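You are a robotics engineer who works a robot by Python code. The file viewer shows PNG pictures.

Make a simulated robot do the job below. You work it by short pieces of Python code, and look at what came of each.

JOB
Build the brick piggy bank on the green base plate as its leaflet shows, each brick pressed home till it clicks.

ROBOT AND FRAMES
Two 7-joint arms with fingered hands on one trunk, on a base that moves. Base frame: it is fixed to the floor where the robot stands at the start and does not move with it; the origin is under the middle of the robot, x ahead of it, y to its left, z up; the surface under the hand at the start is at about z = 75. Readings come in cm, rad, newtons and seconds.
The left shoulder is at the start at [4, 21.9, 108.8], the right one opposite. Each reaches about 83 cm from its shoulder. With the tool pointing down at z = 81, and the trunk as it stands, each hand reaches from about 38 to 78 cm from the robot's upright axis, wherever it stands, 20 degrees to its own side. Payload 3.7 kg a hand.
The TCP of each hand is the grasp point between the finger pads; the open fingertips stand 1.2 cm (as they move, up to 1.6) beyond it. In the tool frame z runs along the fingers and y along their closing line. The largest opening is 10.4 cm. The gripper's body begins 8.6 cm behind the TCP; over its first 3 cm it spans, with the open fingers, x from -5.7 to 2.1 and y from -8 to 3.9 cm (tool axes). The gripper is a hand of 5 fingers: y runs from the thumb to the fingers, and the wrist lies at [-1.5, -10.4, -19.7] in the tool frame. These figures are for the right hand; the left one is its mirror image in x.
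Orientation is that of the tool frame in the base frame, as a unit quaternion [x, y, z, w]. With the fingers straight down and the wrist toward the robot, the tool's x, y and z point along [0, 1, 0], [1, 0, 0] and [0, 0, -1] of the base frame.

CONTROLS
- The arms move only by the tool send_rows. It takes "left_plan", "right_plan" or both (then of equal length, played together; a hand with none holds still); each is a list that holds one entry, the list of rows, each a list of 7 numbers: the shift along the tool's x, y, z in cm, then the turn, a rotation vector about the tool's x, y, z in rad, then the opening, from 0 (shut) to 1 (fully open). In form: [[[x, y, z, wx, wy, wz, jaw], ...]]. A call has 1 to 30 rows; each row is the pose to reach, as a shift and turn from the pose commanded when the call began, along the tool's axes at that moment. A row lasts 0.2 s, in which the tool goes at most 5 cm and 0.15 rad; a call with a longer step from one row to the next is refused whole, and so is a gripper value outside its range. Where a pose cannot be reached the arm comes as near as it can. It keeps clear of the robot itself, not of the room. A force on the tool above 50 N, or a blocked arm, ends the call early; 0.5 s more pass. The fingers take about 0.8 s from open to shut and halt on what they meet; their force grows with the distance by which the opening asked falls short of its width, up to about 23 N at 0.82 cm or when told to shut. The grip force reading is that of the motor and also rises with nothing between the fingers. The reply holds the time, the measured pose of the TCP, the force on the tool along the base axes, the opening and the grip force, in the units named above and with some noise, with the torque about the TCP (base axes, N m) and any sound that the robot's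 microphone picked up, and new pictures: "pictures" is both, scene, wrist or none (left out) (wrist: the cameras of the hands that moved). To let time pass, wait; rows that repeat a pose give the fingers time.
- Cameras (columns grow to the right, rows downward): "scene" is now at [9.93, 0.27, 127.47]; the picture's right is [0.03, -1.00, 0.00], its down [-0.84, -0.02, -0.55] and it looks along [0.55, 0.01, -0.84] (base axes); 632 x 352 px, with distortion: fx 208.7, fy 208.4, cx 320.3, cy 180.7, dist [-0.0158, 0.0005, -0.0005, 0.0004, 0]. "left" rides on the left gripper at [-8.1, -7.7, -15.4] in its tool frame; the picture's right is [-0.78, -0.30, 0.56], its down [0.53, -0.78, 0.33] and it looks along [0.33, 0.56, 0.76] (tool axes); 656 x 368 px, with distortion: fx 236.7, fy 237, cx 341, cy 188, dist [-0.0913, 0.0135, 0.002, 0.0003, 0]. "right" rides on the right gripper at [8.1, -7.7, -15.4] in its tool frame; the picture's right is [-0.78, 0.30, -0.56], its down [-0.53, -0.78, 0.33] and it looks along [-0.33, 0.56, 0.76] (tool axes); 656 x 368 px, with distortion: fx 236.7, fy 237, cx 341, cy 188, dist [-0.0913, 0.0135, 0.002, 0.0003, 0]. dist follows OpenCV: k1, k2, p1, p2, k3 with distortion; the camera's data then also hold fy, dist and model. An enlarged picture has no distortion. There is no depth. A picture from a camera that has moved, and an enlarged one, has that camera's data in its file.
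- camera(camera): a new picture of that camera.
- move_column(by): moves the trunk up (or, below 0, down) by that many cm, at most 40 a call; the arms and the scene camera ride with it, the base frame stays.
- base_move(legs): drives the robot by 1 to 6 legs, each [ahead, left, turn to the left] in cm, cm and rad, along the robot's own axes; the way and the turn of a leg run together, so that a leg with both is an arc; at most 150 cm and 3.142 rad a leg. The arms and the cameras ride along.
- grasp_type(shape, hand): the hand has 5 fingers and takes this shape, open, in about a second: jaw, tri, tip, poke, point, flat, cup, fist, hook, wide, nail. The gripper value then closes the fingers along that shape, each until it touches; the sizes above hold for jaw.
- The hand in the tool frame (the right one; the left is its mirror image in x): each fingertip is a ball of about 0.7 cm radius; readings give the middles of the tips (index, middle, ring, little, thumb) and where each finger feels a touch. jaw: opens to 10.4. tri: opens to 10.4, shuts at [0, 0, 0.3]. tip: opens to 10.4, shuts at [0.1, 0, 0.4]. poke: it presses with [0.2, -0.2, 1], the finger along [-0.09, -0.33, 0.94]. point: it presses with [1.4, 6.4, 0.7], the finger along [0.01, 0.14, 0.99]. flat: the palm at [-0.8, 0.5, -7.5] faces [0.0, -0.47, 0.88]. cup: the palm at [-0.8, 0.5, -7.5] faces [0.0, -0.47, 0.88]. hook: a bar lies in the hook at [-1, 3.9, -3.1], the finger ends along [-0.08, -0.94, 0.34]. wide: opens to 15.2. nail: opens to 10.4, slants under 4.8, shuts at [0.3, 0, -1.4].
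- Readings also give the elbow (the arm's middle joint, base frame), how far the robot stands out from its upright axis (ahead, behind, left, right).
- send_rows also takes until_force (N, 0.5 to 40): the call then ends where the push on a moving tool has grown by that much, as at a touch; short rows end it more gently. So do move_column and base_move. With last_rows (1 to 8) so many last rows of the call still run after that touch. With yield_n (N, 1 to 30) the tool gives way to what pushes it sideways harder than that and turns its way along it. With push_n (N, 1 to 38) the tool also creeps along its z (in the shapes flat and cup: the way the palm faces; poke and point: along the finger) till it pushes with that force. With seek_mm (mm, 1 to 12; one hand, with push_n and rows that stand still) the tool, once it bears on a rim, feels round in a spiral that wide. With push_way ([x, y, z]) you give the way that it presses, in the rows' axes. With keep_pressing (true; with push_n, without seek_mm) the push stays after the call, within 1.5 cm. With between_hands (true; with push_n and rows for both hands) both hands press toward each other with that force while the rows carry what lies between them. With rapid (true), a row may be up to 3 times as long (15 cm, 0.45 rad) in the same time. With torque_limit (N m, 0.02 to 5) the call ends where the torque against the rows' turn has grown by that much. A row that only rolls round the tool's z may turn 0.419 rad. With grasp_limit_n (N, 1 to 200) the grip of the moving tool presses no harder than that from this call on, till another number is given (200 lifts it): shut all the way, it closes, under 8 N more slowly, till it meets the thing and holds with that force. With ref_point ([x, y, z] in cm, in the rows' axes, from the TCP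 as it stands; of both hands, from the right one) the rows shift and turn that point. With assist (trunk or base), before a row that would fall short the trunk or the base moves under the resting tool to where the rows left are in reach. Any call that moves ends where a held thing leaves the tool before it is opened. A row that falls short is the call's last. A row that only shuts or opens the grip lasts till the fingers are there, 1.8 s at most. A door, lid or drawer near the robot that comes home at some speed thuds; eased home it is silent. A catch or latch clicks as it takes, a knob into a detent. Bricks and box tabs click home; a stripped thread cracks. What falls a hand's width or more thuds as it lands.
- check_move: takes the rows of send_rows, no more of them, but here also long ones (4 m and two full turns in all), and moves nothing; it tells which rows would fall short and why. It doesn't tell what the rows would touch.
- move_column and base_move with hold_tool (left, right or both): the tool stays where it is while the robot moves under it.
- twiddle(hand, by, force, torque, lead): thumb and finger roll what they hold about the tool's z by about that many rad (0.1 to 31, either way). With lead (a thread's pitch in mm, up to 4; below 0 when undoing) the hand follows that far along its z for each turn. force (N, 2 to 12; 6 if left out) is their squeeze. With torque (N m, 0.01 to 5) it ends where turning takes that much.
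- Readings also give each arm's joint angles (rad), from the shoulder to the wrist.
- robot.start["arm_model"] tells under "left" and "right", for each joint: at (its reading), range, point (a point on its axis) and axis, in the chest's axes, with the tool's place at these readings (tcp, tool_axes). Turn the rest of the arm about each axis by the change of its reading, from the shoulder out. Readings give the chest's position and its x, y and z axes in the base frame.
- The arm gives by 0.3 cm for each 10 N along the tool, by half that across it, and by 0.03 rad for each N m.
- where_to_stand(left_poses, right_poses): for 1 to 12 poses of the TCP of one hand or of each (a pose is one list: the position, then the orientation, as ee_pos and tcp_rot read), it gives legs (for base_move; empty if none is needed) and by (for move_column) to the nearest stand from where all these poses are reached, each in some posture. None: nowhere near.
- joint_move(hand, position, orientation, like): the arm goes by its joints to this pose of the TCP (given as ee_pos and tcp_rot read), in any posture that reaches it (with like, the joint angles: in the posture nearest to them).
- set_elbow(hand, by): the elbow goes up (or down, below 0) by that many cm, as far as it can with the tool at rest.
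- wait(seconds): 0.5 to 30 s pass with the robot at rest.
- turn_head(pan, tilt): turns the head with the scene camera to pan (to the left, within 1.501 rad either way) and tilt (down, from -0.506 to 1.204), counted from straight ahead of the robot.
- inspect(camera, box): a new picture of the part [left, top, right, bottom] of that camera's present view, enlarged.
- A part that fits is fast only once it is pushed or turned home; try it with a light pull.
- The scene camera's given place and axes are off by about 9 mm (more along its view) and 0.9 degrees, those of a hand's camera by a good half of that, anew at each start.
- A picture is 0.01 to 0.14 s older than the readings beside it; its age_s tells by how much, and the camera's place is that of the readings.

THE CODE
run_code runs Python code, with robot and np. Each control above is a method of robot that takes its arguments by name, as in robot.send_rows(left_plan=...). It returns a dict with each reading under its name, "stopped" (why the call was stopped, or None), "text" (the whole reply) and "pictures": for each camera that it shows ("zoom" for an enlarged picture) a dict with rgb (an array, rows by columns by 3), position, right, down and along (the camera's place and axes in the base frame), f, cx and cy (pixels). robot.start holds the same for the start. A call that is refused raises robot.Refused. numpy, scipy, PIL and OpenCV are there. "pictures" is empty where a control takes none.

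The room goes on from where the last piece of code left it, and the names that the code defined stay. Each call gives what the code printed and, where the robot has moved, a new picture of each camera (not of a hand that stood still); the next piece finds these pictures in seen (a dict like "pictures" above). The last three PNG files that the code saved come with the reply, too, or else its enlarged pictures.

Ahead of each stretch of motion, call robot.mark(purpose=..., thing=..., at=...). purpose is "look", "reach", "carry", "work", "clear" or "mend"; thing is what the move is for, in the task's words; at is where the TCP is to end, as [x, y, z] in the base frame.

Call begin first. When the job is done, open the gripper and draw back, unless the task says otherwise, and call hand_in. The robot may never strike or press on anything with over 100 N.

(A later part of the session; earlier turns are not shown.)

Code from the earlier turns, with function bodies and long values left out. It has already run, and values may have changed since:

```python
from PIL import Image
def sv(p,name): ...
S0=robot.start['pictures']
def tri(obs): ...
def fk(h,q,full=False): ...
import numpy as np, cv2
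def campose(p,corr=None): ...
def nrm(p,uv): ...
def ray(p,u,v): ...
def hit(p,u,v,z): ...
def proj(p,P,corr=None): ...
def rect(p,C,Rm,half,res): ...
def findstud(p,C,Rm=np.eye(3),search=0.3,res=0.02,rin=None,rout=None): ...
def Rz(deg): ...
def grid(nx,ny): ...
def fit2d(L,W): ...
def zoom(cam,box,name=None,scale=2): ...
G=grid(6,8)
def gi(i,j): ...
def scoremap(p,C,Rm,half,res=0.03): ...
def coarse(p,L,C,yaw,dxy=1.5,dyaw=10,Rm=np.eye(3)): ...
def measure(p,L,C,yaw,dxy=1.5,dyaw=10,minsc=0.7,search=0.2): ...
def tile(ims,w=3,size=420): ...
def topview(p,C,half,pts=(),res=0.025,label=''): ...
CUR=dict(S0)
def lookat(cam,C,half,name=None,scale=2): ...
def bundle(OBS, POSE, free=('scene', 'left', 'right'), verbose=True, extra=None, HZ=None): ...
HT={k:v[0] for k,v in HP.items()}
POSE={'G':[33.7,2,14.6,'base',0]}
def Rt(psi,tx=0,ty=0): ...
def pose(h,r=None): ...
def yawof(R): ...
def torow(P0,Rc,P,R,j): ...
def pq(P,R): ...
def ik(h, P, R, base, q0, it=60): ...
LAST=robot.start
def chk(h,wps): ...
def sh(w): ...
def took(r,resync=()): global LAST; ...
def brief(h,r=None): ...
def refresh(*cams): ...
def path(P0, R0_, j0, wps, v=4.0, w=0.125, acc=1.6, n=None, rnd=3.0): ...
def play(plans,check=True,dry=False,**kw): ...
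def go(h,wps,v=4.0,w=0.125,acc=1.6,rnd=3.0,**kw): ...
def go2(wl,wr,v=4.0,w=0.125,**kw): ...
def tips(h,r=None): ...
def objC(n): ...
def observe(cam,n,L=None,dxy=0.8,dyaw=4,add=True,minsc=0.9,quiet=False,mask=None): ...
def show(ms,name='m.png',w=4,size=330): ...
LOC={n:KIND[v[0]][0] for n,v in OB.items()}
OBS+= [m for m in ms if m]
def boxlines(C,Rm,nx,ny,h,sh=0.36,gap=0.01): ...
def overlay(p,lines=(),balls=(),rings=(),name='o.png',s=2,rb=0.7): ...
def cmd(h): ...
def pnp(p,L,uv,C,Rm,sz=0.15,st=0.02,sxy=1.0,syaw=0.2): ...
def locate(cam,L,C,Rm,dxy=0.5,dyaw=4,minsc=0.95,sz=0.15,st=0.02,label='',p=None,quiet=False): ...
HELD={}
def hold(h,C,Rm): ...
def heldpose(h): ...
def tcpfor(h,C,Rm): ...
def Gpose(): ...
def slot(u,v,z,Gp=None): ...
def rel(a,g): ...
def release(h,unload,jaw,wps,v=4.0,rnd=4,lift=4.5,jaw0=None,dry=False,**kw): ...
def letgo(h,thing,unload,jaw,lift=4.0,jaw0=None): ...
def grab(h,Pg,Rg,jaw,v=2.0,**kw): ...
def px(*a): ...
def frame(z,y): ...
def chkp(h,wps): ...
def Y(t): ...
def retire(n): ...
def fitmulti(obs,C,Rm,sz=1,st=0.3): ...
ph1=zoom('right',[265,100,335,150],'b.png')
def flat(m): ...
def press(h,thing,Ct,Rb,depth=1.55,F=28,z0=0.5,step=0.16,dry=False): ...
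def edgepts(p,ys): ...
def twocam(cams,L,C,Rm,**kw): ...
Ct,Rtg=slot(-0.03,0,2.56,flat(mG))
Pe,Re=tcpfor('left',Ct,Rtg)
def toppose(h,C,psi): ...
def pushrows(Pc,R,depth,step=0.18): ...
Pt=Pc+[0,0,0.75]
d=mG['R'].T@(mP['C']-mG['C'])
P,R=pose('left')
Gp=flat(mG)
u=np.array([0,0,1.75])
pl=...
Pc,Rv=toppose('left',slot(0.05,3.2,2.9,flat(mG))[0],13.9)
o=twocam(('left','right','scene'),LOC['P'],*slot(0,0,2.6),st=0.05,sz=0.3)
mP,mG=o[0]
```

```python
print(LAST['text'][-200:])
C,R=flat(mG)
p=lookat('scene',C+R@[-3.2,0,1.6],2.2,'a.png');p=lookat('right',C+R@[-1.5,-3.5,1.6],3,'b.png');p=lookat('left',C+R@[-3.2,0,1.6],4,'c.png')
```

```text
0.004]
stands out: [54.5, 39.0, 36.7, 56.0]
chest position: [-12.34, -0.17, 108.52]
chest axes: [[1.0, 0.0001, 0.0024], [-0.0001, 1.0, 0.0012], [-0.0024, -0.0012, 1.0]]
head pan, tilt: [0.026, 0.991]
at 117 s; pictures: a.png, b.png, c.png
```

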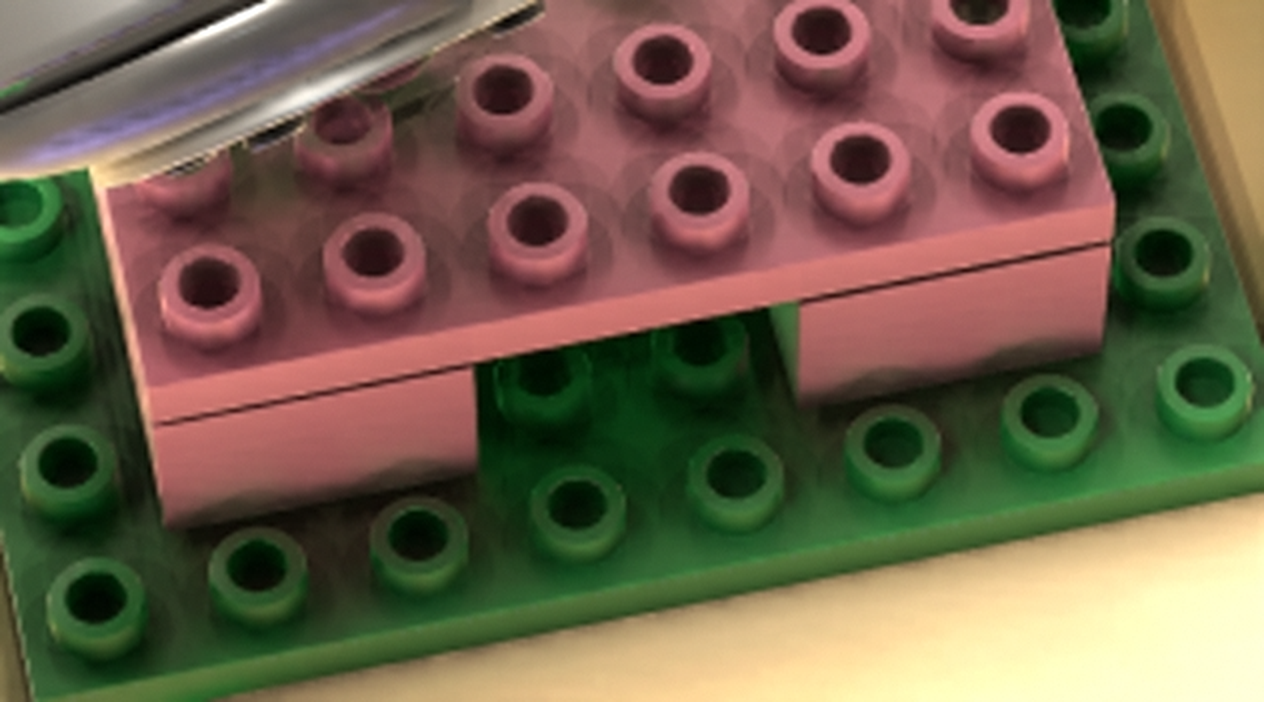

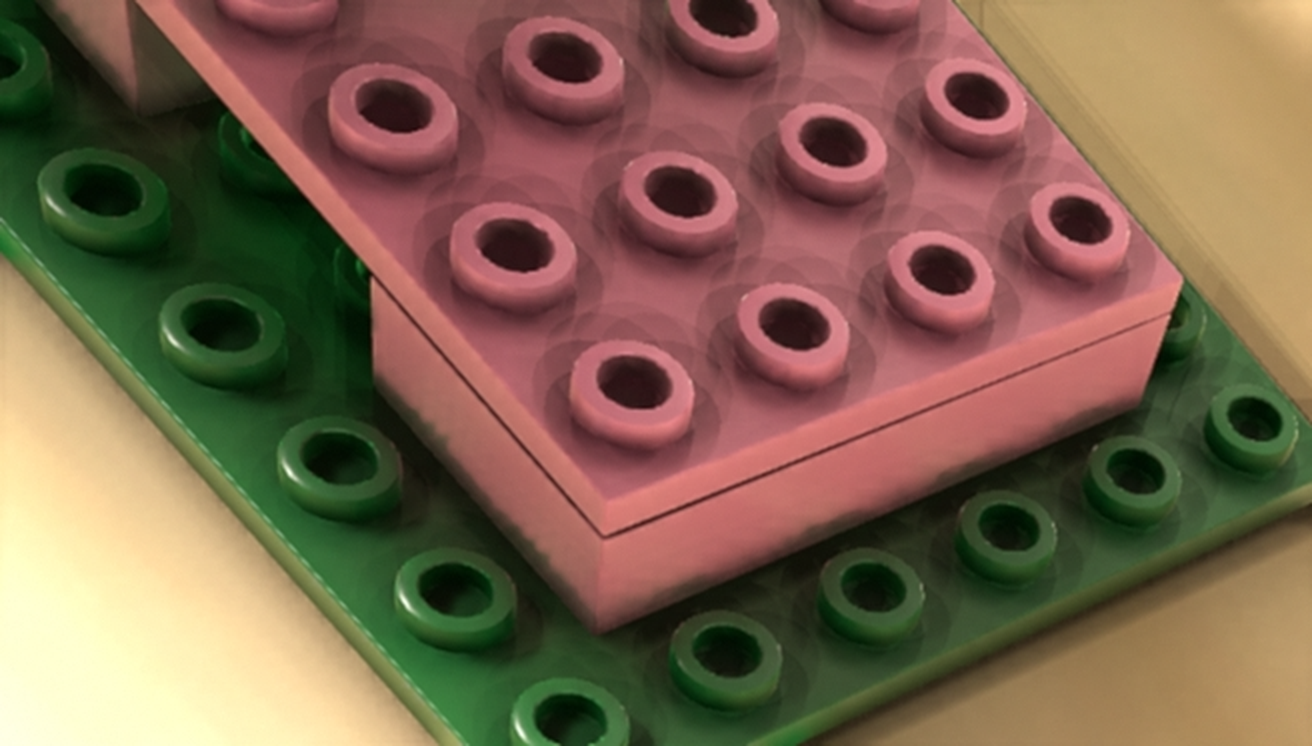

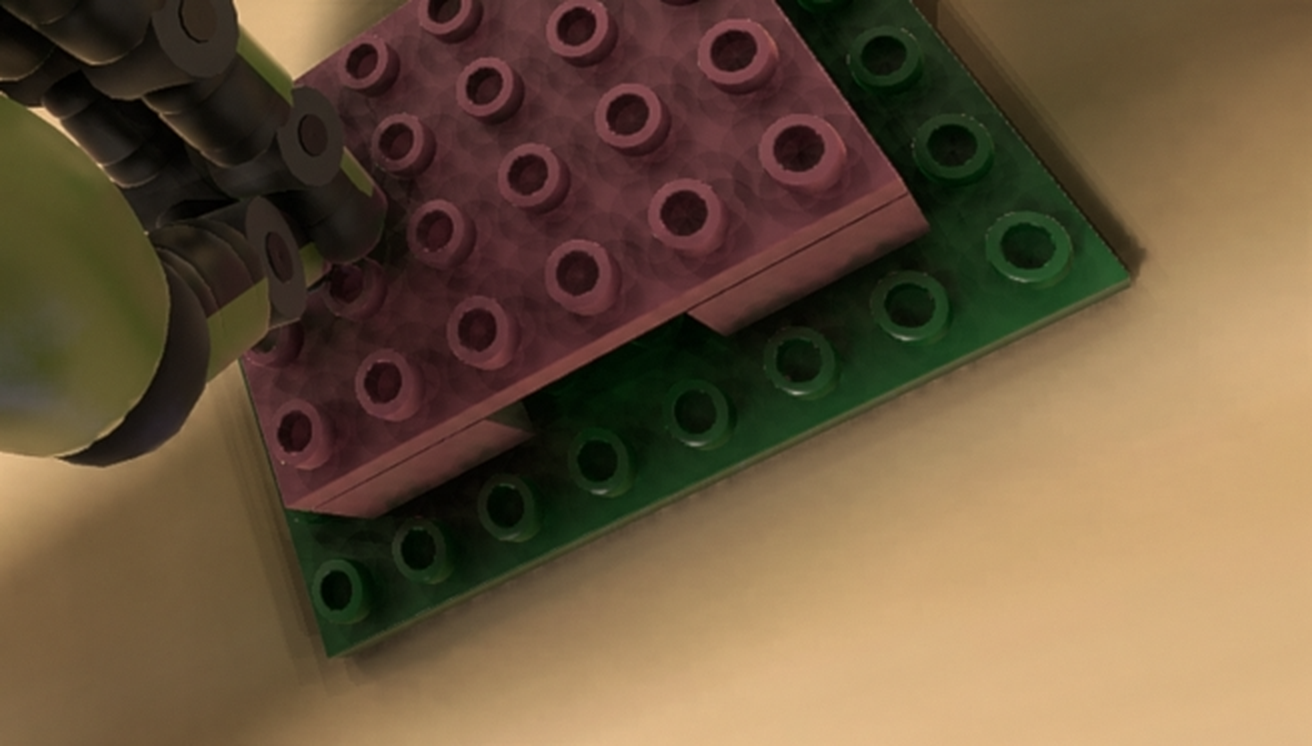

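```python
def hop(h,Pc,Rv,unload,lift=1.2,above=0.8):
    P,R=pose(h);u=np.array([0,0,unload])
    pl=[(P+u*.5,R,0),(P+u+[0,0,.3],R,0)]+path(P+u+[0,0,.3],R,0,[(P+u+[0,0,lift],Rv,0),(Pc+u+[0,0,above],Rv,0)],v=2.8,rnd=1,acc=1)
    return play({h:pl})
Gp=flat(mG);Pc,Rv=toppose('left',slot(-1.6,-3.2,2.6,Gp)[0],13.9)
robot.mark(purpose='work',thing='press the pink 4x6 plate home',at=[float(v) for v in Pc-[0,0,.2]])
r=hop('left',Pc,Rv,1.75,above=0.9)
r=play({'left':pushrows(Pc,Rv,2.2)},until_force=38)
refresh('left','right','scene')
o=twocam(('left','scene'),LOC['P'],*slot(0,0,2.6),st=0.05,sz=0.3);mP,mG=o[0]
C,R=flat(mG);p=lookat('scene',C+R@[-3.2,0,1.6],2.2,'a.png')
```

```text
t 118.4 left [32.87 -1.42 80.42] yaw 14.0 z-axis [-0.02  0.   -1.  ] F [0.4, 0.5, -0.6] T [-0.01, 0.0, -0.03] w 0.03 grip 22.8 stop None {"left joints allow a turn about the tool's z of": [4.189, -1.571]}
t 121.3 left [32.97 -1.56 79.36] yaw 13.8 z-axis [ 0.01  0.   -1.  ] F [-4.9, 3.0, 37.6] T [0.25, 0.16, -0.21] w 0.03 grip 14.5 stop None {'left_touch': [None, [0.71, -0.25, 0.5], None, None, None], "left joints allow a turn about the tool's z of": [4.189, -1.396], 'heard': 'click'}
left 2 13 G at [33.9   2.09 76.06] rel [-0.   -0.02  2.58] [-0.13  0.04 -0.11]
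scene 4 12 G at [33.81  2.07 76.09] rel [-0.01  0.01  2.59] [0.57 0.26 0.24]
at 121 s; pictures: scene, left, m.png, a.png
```

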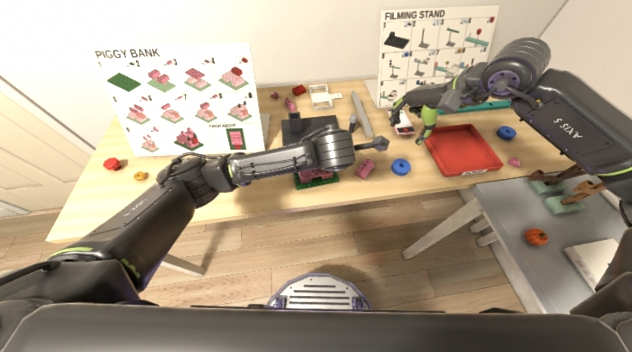

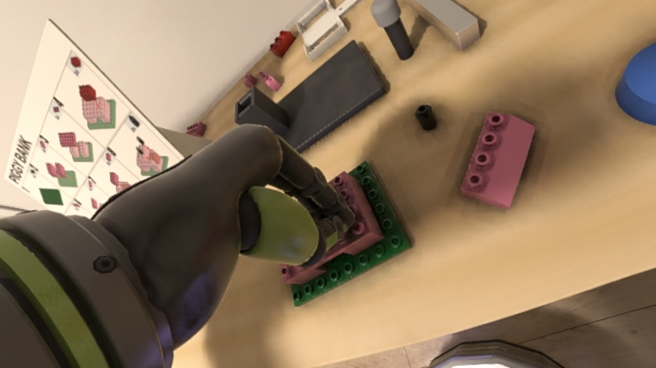

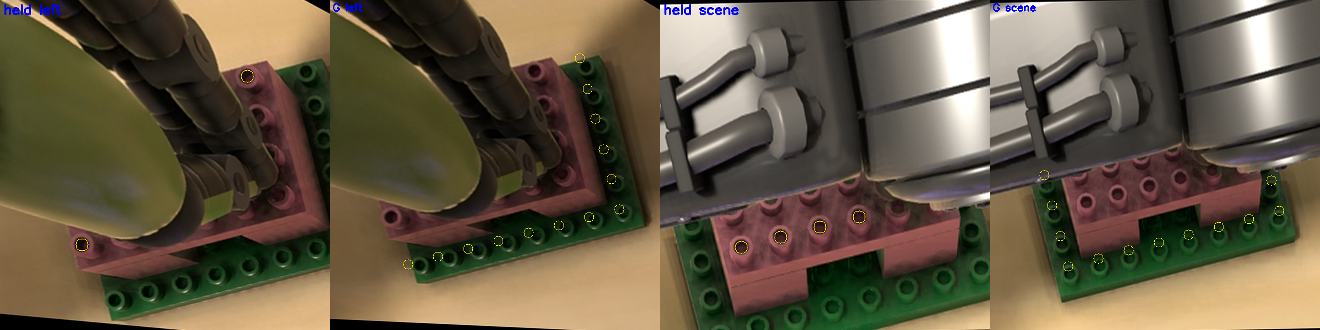

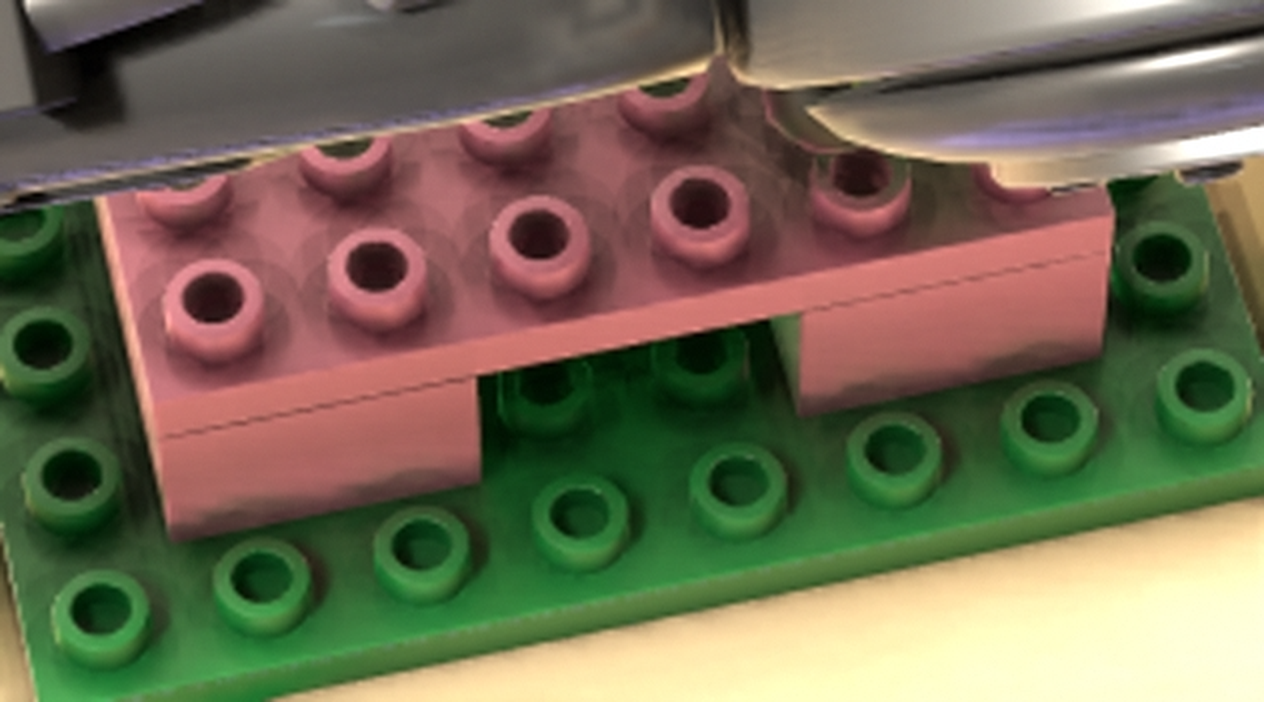

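```python
refresh('scene','left','right')
pa=zoom('scene',[80,30,290,165],'a.png');pb=zoom('left',[0,0,330,230],'b.png')
Image.fromarray(cv2.resize(S0['right']['rgb'][:230,:330],None,fx=3,fy=3,interpolation=cv2.INTER_CUBIC)).save('c.png')
W=np.array([hit(ph1,*q,HT['table']+2.28) for q in px((600,347),(562,367),(527,385),(496,403),(600,428),(563,448),(528,465),(497,482))]);print(W)
LC=np.array([[u,v,0] for v in(-.8,.8) for u in(-2.4,-.8,.8,2.4)]);print(fit2d(LC,W))
```

```text
[[69.32 37.83 77.34]
 [69.91 39.47 77.34]
 [70.48 41.04 77.34]
 [70.97 42.49 77.34]
 [67.85 38.39 77.34]
 [68.38 40.   77.34]
 [68.95 41.57 77.34]
 [69.42 43.03 77.34]]
(array([69.41, 40.48]), np.float64(70.75322972842983), np.float64(1.023799933030404), array([0.13, 0.01, 0.08, 0.02, 0.08, 0.02, 0.08, 0.03]))
at 121 s; pictures: a.png, b.png, c.png
```

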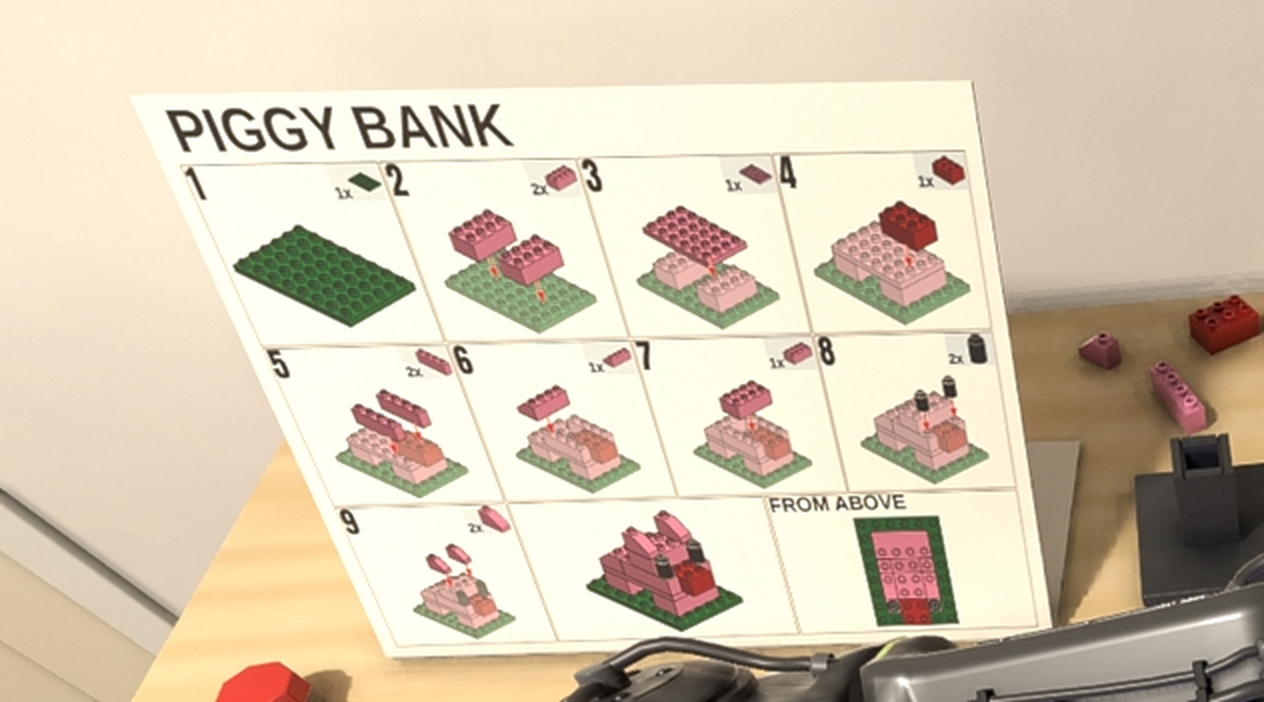

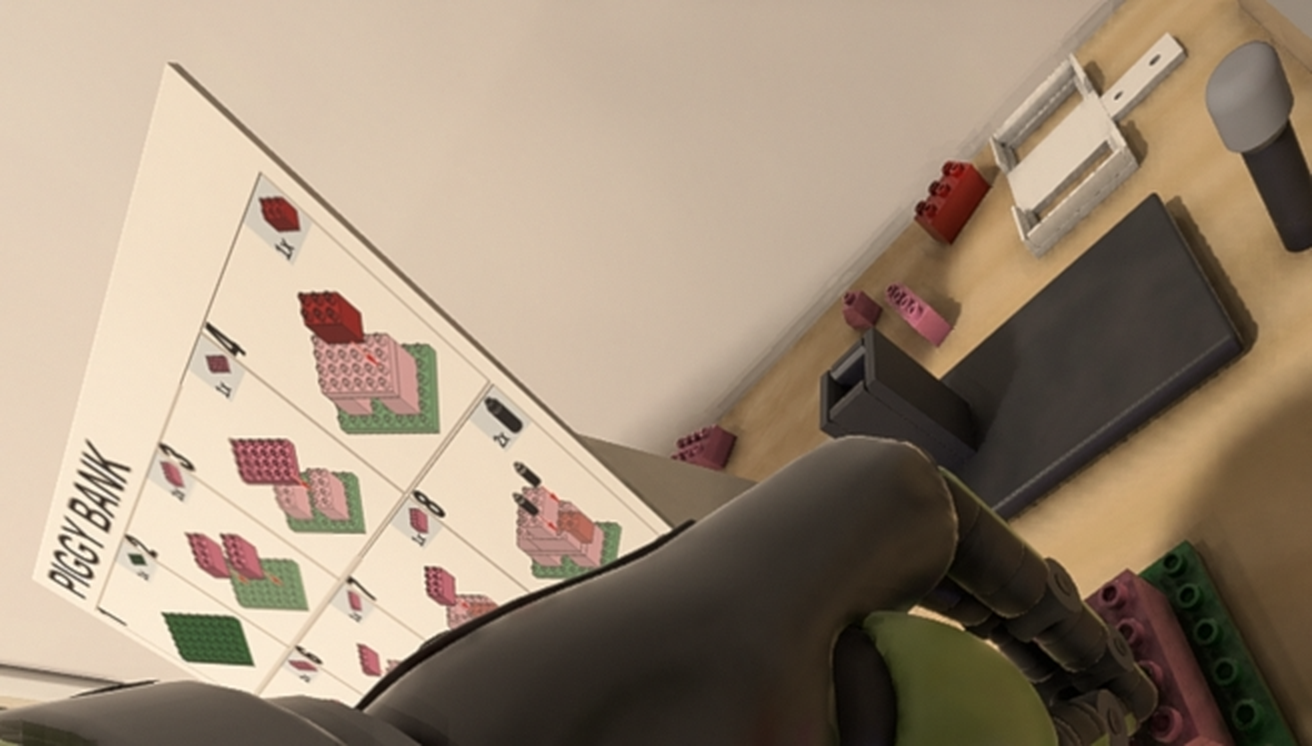

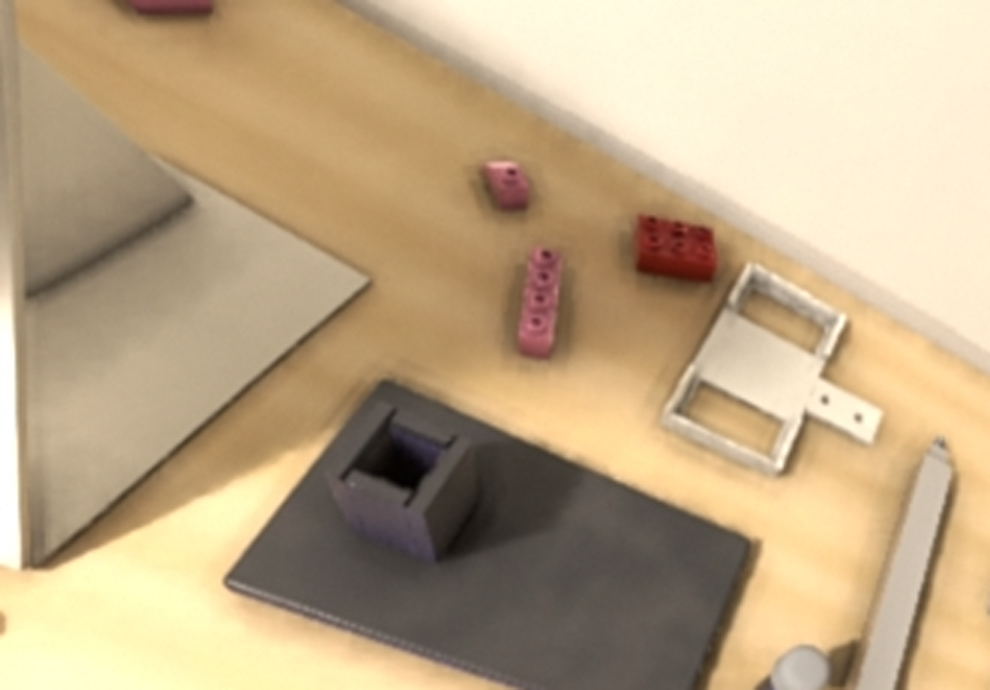

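```python
T=HT['table']
TR=tri([(pa,*px(972,81)),(pb,*px(168,65))]);TL=tri([(pa,*px(131,96)),(pb,*px(34,580))]);print(TR,TL)
print('BL',hit(pa,*px(388,657),T+.3),'BR',hit(S0['right'],9,189,T+.3),'stand far right',hit(pa,*px(1080,442),T+.3),hit(S0['right'],123,94,T+.3),'gusset foot',hit(S0['right'],64,67,T+.3),hit(S0['right'],10,98,T+.3))
print('far edge',hit(S0['right'],110,0,T),hit(S0['right'],329,124,T),hit(ph1,*px(383,637),T),hit(ph1,*px(712,0),T))
print('left edge',hit(pa,*px(285,443),T),hit(pa,*px(132,700),T))
print('floor/wall',hit(pa,*px(0,530),0),hit(pa,*px(150,645),0))
print('post',tri([(pa,*px(1200,458)),(pb,*px(846,378))]))
POSE['C']=[69.35,40.4,70.7,'brick',0];LOC['C']=LOC['A']
```

```text
(array([ 56.52,  19.32, 101.49]), [array([-0.1,  0.2]), array([-0.2, -0.4])]) (array([ 54.  ,  61.29, 101.47]), [array([ 0. , -0.1]), array([0.1, 0.1])])
BL [39.14 60.5  75.36] BR [41.77 18.42 75.36] stand far right [60.57 19.56 75.36] [60.54 19.38 75.36] gusset foot [59.04 27.63 75.36] [51.19 27.21 75.36]
far edge [75.53 34.96 75.06] [ 84.01 -12.9   75.06] [72.44 54.57 75.06] [75.89 35.03 75.06]
left edge [59.53 78.8  75.06] [35.64 74.98 75.06]
floor/wall [125.55 227.74   0.  ] [101.1  186.63   0.  ]
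post (array([50.92,  9.04, 82.32]), [array([ 0.3, -0.7]), array([0.3, 1.1])])
at 121 s; pictures: none, as the robot has not moved
```

```python
for x in(85,95,105,115,130):
    print(x,robot.where_to_stand(left_poses=[pq([x,10,95],Rt(0))],right_poses=[pq([x,-25,95],Rt(0))])['text'].replace('\n',' '))
import os,glob
fs=sorted(glob.glob('*left*'),key=os.path.getmtime);print(len(os.listdir('.')),fs[-12:])
print(Image.open(fs[-1]).info)
```

```text
85 legs: [[37.5, 0.0, 0.0]] by: 0.0
95 legs: [[45.0, -7.5, 0.0]] by: 10.0
105 legs: [[45.0, -7.5, 0.0]] by: 10.0
115 legs: None by: None
130 legs: None by: None
15 []
Traceback (most recent call last):
  File "code61", line 5, in <module>
    print(Image.open(fs[-1]).info)
                     ~~^^^^
IndexError: list index out of range
at 121 s; pictures: scene
```

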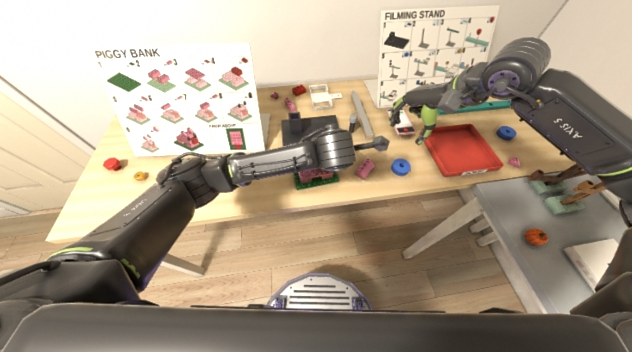

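```python
def full(p):
    q=dict(S0[p['cam']]);q.update({k:p[k] for k in('position','right','down','along')});return q
pl1=[o['p'] for o in OBS if o['p']['cam']=='left' and abs(o['p']['position'][0]-22.25)<.1][0]
sw=tri([(full(pl1),38,191),(full(ph1),133.5,189.5)]);print('switch',sw)
print('far edge line at that y',75.7-0.173*(sw[0][1]-35))
print('black plate',[hit(S0['scene'],*q,T+1).round(1) for q in((277,145),(337,139),(343,168),(278,175))])
print('filming',hit(S0['scene'],383,131,T),hit(S0['scene'],493,120,T))
lib8=r'''
def cloud():
    out={}
    BR,BL,TR_,TL_=map(np.array,([41.8,18.3,75.4],[39.1,60.6,75.4],[56.6,19.2,101.6],[54,61.4,101.6]))
    out['leaflet']=np.array([(BR*(1-a)+BL*a)*(1-b)+(TR_*(1-a)+TL_*a)*b for a in np.linspace(0,1,43) for b in np.linspace(0,1,31)])
    out['gusset']=np.array([[59-(y-27.5)*.06-b*9,y,75.4+b*14] for y in np.arange(27.5,53,1.) for b in np.linspace(0,1,16)])
    out['post']=np.array([[50.9+a,9+b,z] for a in(-2.2,0,2.2) for b in(-2.2,0,2.2) for z in(77,79,81,83)])
    out['mic']=np.array([[52.2,-10.2,z] for z in(77,79,81,83)])
    out['film']=np.array([[65.5+a*7+b*14.5,-20.5-a*41.5+b*2.5,75.4+b*26] for a in np.linspace(0,1,30) for b in np.linspace(0,1,20)])
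    return out
CLOUD=cloud();WALL=1.0
def segd(a,b,X):
    d=b-a;t=np.clip((X-a)@d/(d@d+1e-9),0,1);return np.linalg.norm(X-a-t[:,None]*d,axis=1).min()
def parts(h,P,R,pts,half=2.5):
    s=1 if h=='right' else -1;f=lambda x,y,z:P+R@np.array([s*x,y,z])
    return dict(upper=(pts[1],pts[3],6.0),fore=(pts[3],pts[5],5.3),wrist=(pts[5],f(-1.5,-5,-12.5),4.6),palm=(f(-1.5,-3,-10),f(-1.7,0.5+half*.3,-7),3.6),
      cam=(f(8.5,-8.3,-16.3),f(3,-8.5,-17.5),3.0),fing=(f(0,half+2.2,-4),f(0,half,-0.5),1.5),thumb=(f(0,-half-2.5,-6),f(0,-half,-0.5),1.3))
def clear(h,P,R,pts,half=2.5):
    best=(99,'','')
    for k,(a,b,r) in parts(h,P,R,pts,half).items():
        for n,X in CLOUD.items(): best=min(best,(round(segd(a,b,X)-r,1),k,n))
        best=min(best,(round(min((75.7+WALL-0.173*(q[1]-35)-q[0])*0.985 for q in(a,b))-r,1),k,'wall'))
    return best
def base(r=None):
    r=r or LAST;c=r['chest position'];return (c[0],c[1],np.degrees(np.arctan2(r['chest axes'][0][1],r['chest axes'][0][0])),c[2])
def sim(h,poses,b,q,every=1,half=2.5,quiet=False):
    worst=(99,);emax=0
    for i,x in enumerate(poses):
        q,e,pts=ik(h,x[0],x[1],b,q);c=clear(h,x[0],x[1],pts,half);worst=min(worst,c+(i,));emax=max(emax,e)
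        if not quiet and(i%every==every-1 or i==len(poses)-1): print(i,x[0].round(1),round(yawof(x[1])),q,round(e,3),'elb',pts[3].round(0),c)
    return q,worst,round(emax,3)
'''
open('vis.py','a').write(lib8);exec(lib8)
```

```text
switch (array([ 67.34,  86.39, 119.44]), [array([0.1, 0.1]), array([-0.1, -0. ])])
far edge line at that y 66.80972967403733
black plate [array([56.2, 14.8, 76.1]), array([59.3, -4.9, 76.1]), array([47.4, -6.4, 76.1]), array([44.4, 13. , 76.1])]
filming [ 64.53 -21.33  75.06] [ 71.45 -63.45  75.06]
at 121 s; pictures: none, as the robot has not moved
```

```python
sc=CUR['scene']
print('side table top edge',[hit(sc,*q,z).round(0) for z in(70,75) for q in((473,186),(553,306))],'legs',hit(sc,405,256,0).round(0),hit(sc,478,244,0).round(0),hit(sc,200,273,0).round(0))
print('side table corner',tri([(sc,474,186),(S0['scene'],487,228)]))
b2=(5,-12,35,108.6);b0=base()
P,R=pose('right');Pr=Rz(-b0[2])@(P-[b0[0],b0[1],0]);P1=Rz(b2[2])@Pr+[b2[0],b2[1],0];R1=Rz(b2[2]-b0[2])@R;print(P1,yawof(R1))
q=np.array(LAST['right_joint angles']);print(q)
c=objC('R');RR=Rt(36.9);PR=np.r_[c[:2],76.8]-RR[:,0]*0.75
pl=path(P1,R1,0,[(PR+[-1,0,7],RR,0),(PR,RR,0)]);q,w,e=sim('right',pl,b2,q,3);print(w,e)
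Pm=slot(0,3.25,4.0)[0]
pl=path(PR,RR,0,[(PR+[-1,0,7],RR,0),([55,1,87],Rt(28),0),(Pm+[0,0,5],Rt(14),0),(Pm,Rt(14),0)]);q,w,e=sim('right',pl,b2,q,3);print(w,e)
c=objC('b1');Rb=Rt(31.1,0,-12);Pb=np.r_[c[:2],76.8];print(Rb[:,2])
pl=path(Pm,Rt(14),0,[(Pm+[0,0,5],Rt(14),0),([55,3,87],Rb,0),(Pb+[0,-1,7],Rb,0),(Pb,Rb,0)]);q,w,e=sim('right',pl,b2,q,3,half=4);print(w,e)
Pm=slot(2.4,1.6,4.0)[0];Rm=Rz(104-31.1)@Rb
pl=path(Pb,Rb,0,[(Pb+[0,-1,7],Rb,0),([55,3,87],Rz(20)@Rb,0),(Pm+[0,0,5],Rm,0),(Pm,Rm,0)]);q,w,e=sim('right',pl,b2,q,3,half=4);print(w,e)
```

```text
side table top edge [array([ 33., -49.,  70.]), array([ -1., -56.,  70.]), array([ 30., -45.,  75.]), array([ -1., -52.,  75.])] legs [ 27. -50.   0.] [ 35. -97.  -0.] [15. 68.  0.]
side table corner (array([ 28.8 , -43.03,  76.89]), [array([-2.4,  0.5]), array([ 2.8, -0.3])])
[56.27 -1.52 91.22] 69.97394329668467
[ 1.18  1.03 -1.    1.98 -1.83  1.23 -2.87]
2 [63.   2.6 88.4] 57 [ 1.19  0.86 -1.06  1.71 -2.03  1.21 -2.76] 0.0 elb [ 51. -35. 101.] (np.float64(10.8), 'thumb', 'post')
5 [72.5  8.4 84.1] 39 [ 1.24  0.55 -1.11  1.17 -2.23  1.13 -2.65] 0.0 elb [ 51. -25. 100.] (np.float64(3.1), 'fing', 'wall')
8 [74.6  9.1 76.8] 37 [ 1.17  0.45 -1.13  0.93 -2.27  0.95 -2.68] 0.0 elb [ 50. -22.  98.] (np.float64(0.8), 'fing', 'wall')
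(np.float64(0.8), 'fing', 'wall', 8) 0.0
2 [72.9  8.8 83.6] 37 [ 1.24  0.53 -1.12  1.14 -2.27  1.13 -2.6 ] 0.0 elb [ 51. -24. 100.] (np.float64(2.5), 'fing', 'wall')
5 [62.3  4.2 85.7] 31 [ 1.16  0.74 -1.12  1.76 -2.37  1.41 -2.18] 0.0 elb [ 51. -31. 100.] (np.float64(7.4), 'thumb', 'post')
8 [51.1  1.7 86.7] 26 [ 1.13  0.74 -1.14  2.17 -2.43  1.74 -1.8 ] 0.0 elb [ 51. -31.  99.] (np.float64(4.3), 'fing', 'post')
11 [39.4  4.  85.6] 18 [ 1.38  0.44 -1.53  2.29 -2.31  1.97 -1.15] 0.0 elb [ 51. -21. 103.] (np.float64(6.3), 'fing', 'post')
14 [32.9  5.2 81. ] 14 [ 1.45  0.18 -1.79  2.24 -2.24  1.96 -0.75] 0.0 elb [ 49. -13. 104.] (np.float64(9.9), 'fing', 'post')
15 [32.9  5.2 80.1] 14 [ 1.43  0.18 -1.81  2.23 -2.27  1.94 -0.75] 0.0 elb [ 48. -13. 104.] (np.float64(9.8), 'fing', 'post')
(np.float64(0.9), 'fing', 'wall', 0) 0.0
[ 0.11 -0.18 -0.98]
2 [35.9  4.9 85.3] 16 [ 1.55  0.28 -1.69  2.27 -2.15  1.94 -0.9 ] 0.0 elb [ 50. -16. 108.] (np.float64(7.7), 'fing', 'post')
5 [47.7  3.7 86.4] 25 [ 1.65  0.57 -1.75  2.14 -2.21  1.65 -1.44] 0.0 elb [ 52. -25. 111.] (np.float64(2.6), 'fing', 'post')
8 [58.4  6.  85.9] 31 [ 1.66  0.61 -1.79  1.79 -2.22  1.4  -1.84] 0.0 elb [ 52. -26. 111.] (np.float64(3.5), 'thumb', 'post')
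11 [64.9 12.  80.7] 31 [ 1.54  0.4  -1.8   1.32 -2.23  1.18 -2.  ] 0.0 elb [ 51. -19. 107.] (np.float64(-1.5), 'cam', 'leaflet')
13 [65.  12.6 76.8] 31 [ 1.47  0.36 -1.83  1.25 -2.28  1.12 -1.98] 0.0 elb [ 51. -18. 105.] (np.float64(-1.8), 'cam', 'leaflet')
(np.float64(-2.1), 'cam', 'leaflet', 12) 0.0
2 [64.3 11.1 83.6] 32 [ 1.59  0.46 -1.79  1.41 -2.2   1.22 -2.02] 0.0 elb [ 52. -21. 109.] (np.float64(0.9), 'cam', 'leaflet')
5 [55.8  3.8 86.7] 50 [ 1.69  0.77 -1.8   1.99 -2.22  1.23 -2.08] 0.0 elb [ 52. -31. 111.] (np.float64(5.2), 'fing', 'post')
8 [47.8  3.4 86.3] 71 [ 1.69  0.82 -1.81  2.22 -2.24  1.11 -2.24] 0.0 elb [ 52. -33. 111.] (np.float64(2.3), 'fing', 'post')
11 [40.   3.9 85.5] 92 [ 1.68  0.79 -1.84  2.35 -2.24  0.97 -2.42] 0.0 elb [ 52. -32. 111.] (np.float64(8.0), 'fing', 'post')
14 [35.7  4.2 81. ] 104 [ 1.56  0.73 -1.9   2.36 -2.38  0.88 -2.49] 0.0 elb [ 52. -30. 108.] (np.float64(10.6), 'palm', 'post')
15 [35.7  4.2 80.1] 104 [ 1.53  0.72 -1.91  2.35 -2.42  0.88 -2.49] 0.0 elb [ 52. -30. 107.] (np.float64(10.3), 'palm', 'post')
(np.float64(-2.1), 'cam', 'leaflet', 0) 0.0
at 121 s; pictures: none, as the robot has not moved
```

```python
P,R=pose('left');u=np.array([0,0,1.9])
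robot.mark(purpose='clear',thing='pink 4x6 plate',at=[24,24,90])
pl=[(P+u*.5,R,0),(P+u+[0,0,.5],R,0)]+path(P+u+[0,0,.5],R,0,[(P+u+[0,0,5],R,0),(np.array([24,24,90])+u,Rt(-55),0.5)],rnd=5,w=0.135)
r=play({'left':pl})
robot.mark(purpose='reach',thing='red 2x3 brick',at=[74.6,9.1,76.8])
r=took(robot.base_move(legs=[[12.6,-16.7,0.607]]));print(r['robot x, y, heading'],r['stopped'],base());brief('left');brief('right')
refresh('scene','left','right')
retire('G');POSE['G'][:3]=[33.82,2.07,13.9]
LOC['G']=np.r_[[l for l in G if abs(l[0])>3 or abs(l[1])>5],LOC['P']+[0,0,2.56]]
ms=[]
for cam in('scene','left'):
    m=locate(cam,LOC['G'],*Gpose(),label='G',st=0.005);ms.append(m)
    if m: OBS.append(dict(m,obj='G'))
ms+=[observe('scene',n) for n in('R','b1','e1','k1')]+[observe('right',n) for n in('R','b1','e1')]
show(ms,w=5,size=260);bundle(OBS,POSE)
```

```text
t 125.2 left [24.21 24.19 90.04] yaw -54.8 z-axis [-0.01 -0.   -1.  ] F [-0.6, -0.7, 0.4] T [-0.03, -0.01, 0.01] w 5.04 grip 0.1 stop None {"left joints allow a turn about the tool's z of": [3.316, -0.698]}
[4.63, -12.16, 0.603] None (4.87, -11.91, np.float64(34.70711136486863), 108.46)
t 127.7 left [20.67 28.54 89.96] yaw -20.2 z-axis [-0.01 -0.01 -1.  ] F [0.2, 0.3, 0.8] T [-0.01, 0.0, -0.02] w 5.04 grip 0.1 stop None {}
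t 127.7 right [56.14 -1.85 91.17] yaw 69.7 z-axis [-0.   -0.01 -1.  ] F [1.1, 0.2, 0.4] T [0.02, 0.03, 0.03] w 6.3 grip 0.0 stop None {}
G scene 42 C [33.85  2.   76.13] yaw 15.03 up [0.0006, 0.0002] err 0.006 sd [0.01 0.   0.01] [0.05 0.05 0.02]
G left 37 C [34.02  2.05 76.14] yaw 15.01 up [-0.002, -0.0004] err 0.006 sd [0.01 0.01 0.01] [0.04 0.05 0.03]
scene R 6 at [74.15  9.71] d [-0.04 -0.01] yaw 36.9 (-0.0) scale 0.996 err 0.009 sc 1.23
scene b1 4 at [64.89 12.57] d [-0.06 -0.02] yaw -59.0 (-0.1) scale 1.003 err 0.005 sc 1.36
scene e1 1 at [70.5 18.8] d [-0.03 -0.02] yaw 0.0 (0.0) scale 1.000 err 0.000 sc 1.26
scene k1 1 at [38.02 18.8 ] d [-0.04 -0.03] yaw 0.0 (0.0) scale 1.000 err 0.000 sc 1.17
right R 4 at [74.17  9.7 ] d [-0.02 -0.02] yaw 36.9 (-0.0) scale 0.999 err 0.002 sc 1.33
right b1 4 at [64.94 12.59] d [-0.01 -0.  ] yaw -58.7 (0.2) scale 0.999 err 0.007 sc 1.28
right e1 1 at [70.53 18.8 ] d [ 0.   -0.02] yaw 0.0 (0.0) scale 1.000 err 0.000 sc 1.30
scene [ 0.28  0.02 -0.02] [-0.63  0.46  0.29] sd [0.04 0.06 0.05] [0.03 0.04 0.05]
left [0.03 0.75 0.66] [-0.26  0.45  0.19] sd [0.05 0.05 0.05] [0.06 0.06 0.06]
right [-0.16  0.13  0.08] [0.57 0.02 0.29] sd [0.05 0.06 0.06] [0.07 0.07 0.07]
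{'table': (np.float64(75.06), np.float64(0.06)), 'brick': (np.float64(2.28), np.float64(0.01)), 'plate': (np.float64(0.99), np.float64(0.01)), 'base': (np.float64(1.0), np.float64(0.01))}
A 21.22 54.43 66.3 (0.05); B 29.33 23.50 -22.7 (0.04); G 33.92 2.00 15.0 (0.04); G_0 33.39 2.04 14.5 (0.04); G_1 33.50 2.16 14.4 (0.06); G_2 33.51 2.07 13.9 (0.04); P 27.70 40.46 3.8 (0.04); R 74.19 9.70 36.9 (0.06); S 35.62 -12.77 -36.7 (0.05); b1 64.95 12.57 -58.8 (0.05); e1 70.53 18.79 0.0 (0.06); e2 39.02 -60.65 -0.0 (0.09); k1 38.06 18.80 0.0 (0.04); k2 41.38 -9.72 0.0 (0.05)
rms 0.24 worst [(0.7, 'e1', 'scene49'), (0.7, 'k2', 'scene0'), (0.8, 'e1', 'left0')]
shot max 0.074 0.002
at 128 s; pictures: scene, right, left, m.png
```

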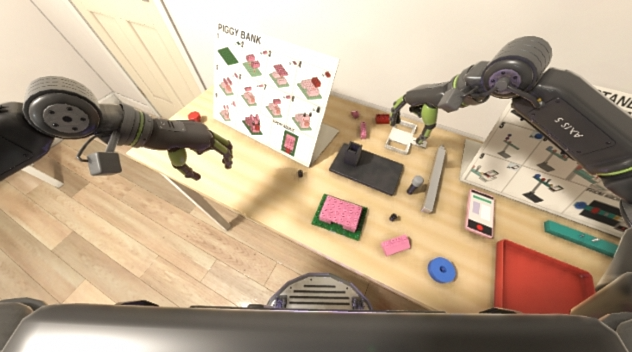

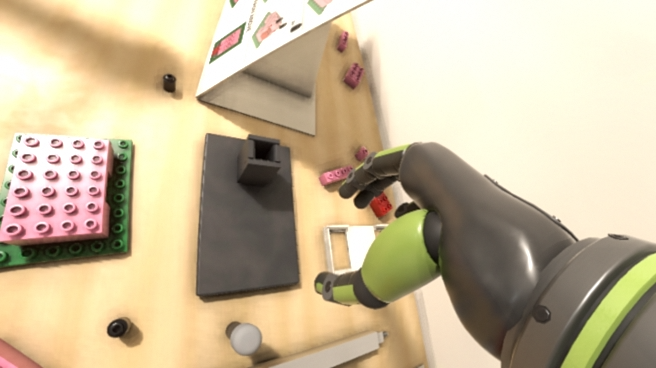

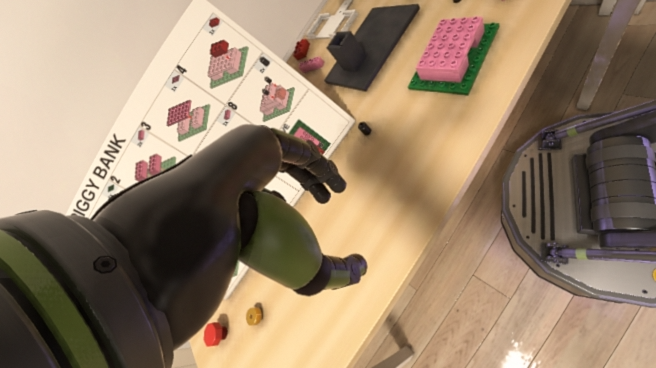

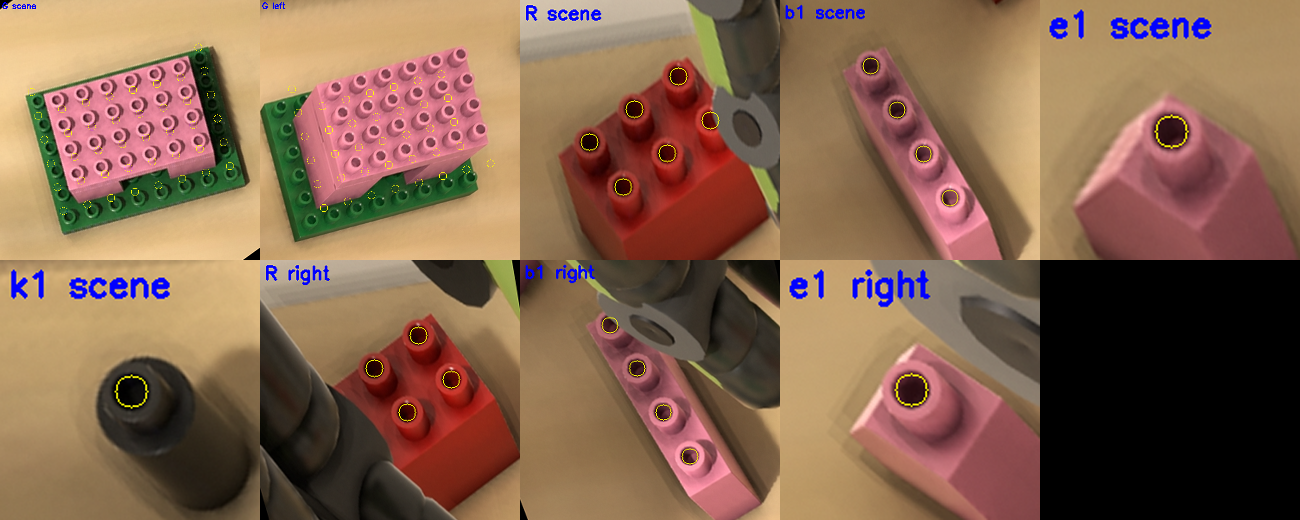

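```python
ph2=zoom('right',[295,25,405,90],'a.png');print(hit(CUR['right'],343,39,T+2.28))
zoom('right',[190,0,420,140],'b.png');
m=observe('right','C',dxy=1.0,dyaw=6)
c=hit(CUR['right'],343,39,T+2.28)
mb=measure(ph2,LOC['b1'],c,0,1.8,90,minsc=0.6);print(mb['t'],mb['yaw'],mb['scale'],mb['sc'])
Image.fromarray(tile([m['view'],topview(ph2,c,6,mb['W'])],2,400)).save('c.png')
```

```text
[65.26 49.1  77.34]
right C 8 at [69.28 40.13] d [-0.07 -0.27] yaw 71.1 (0.4) scale 0.999 err 0.004 sc 1.44
[66.15 50.68] -7.688115684373006 0.9992924550495659 [1.41 1.41 1.42 1.07]
at 128 s; pictures: a.png, b.png, c.png
```

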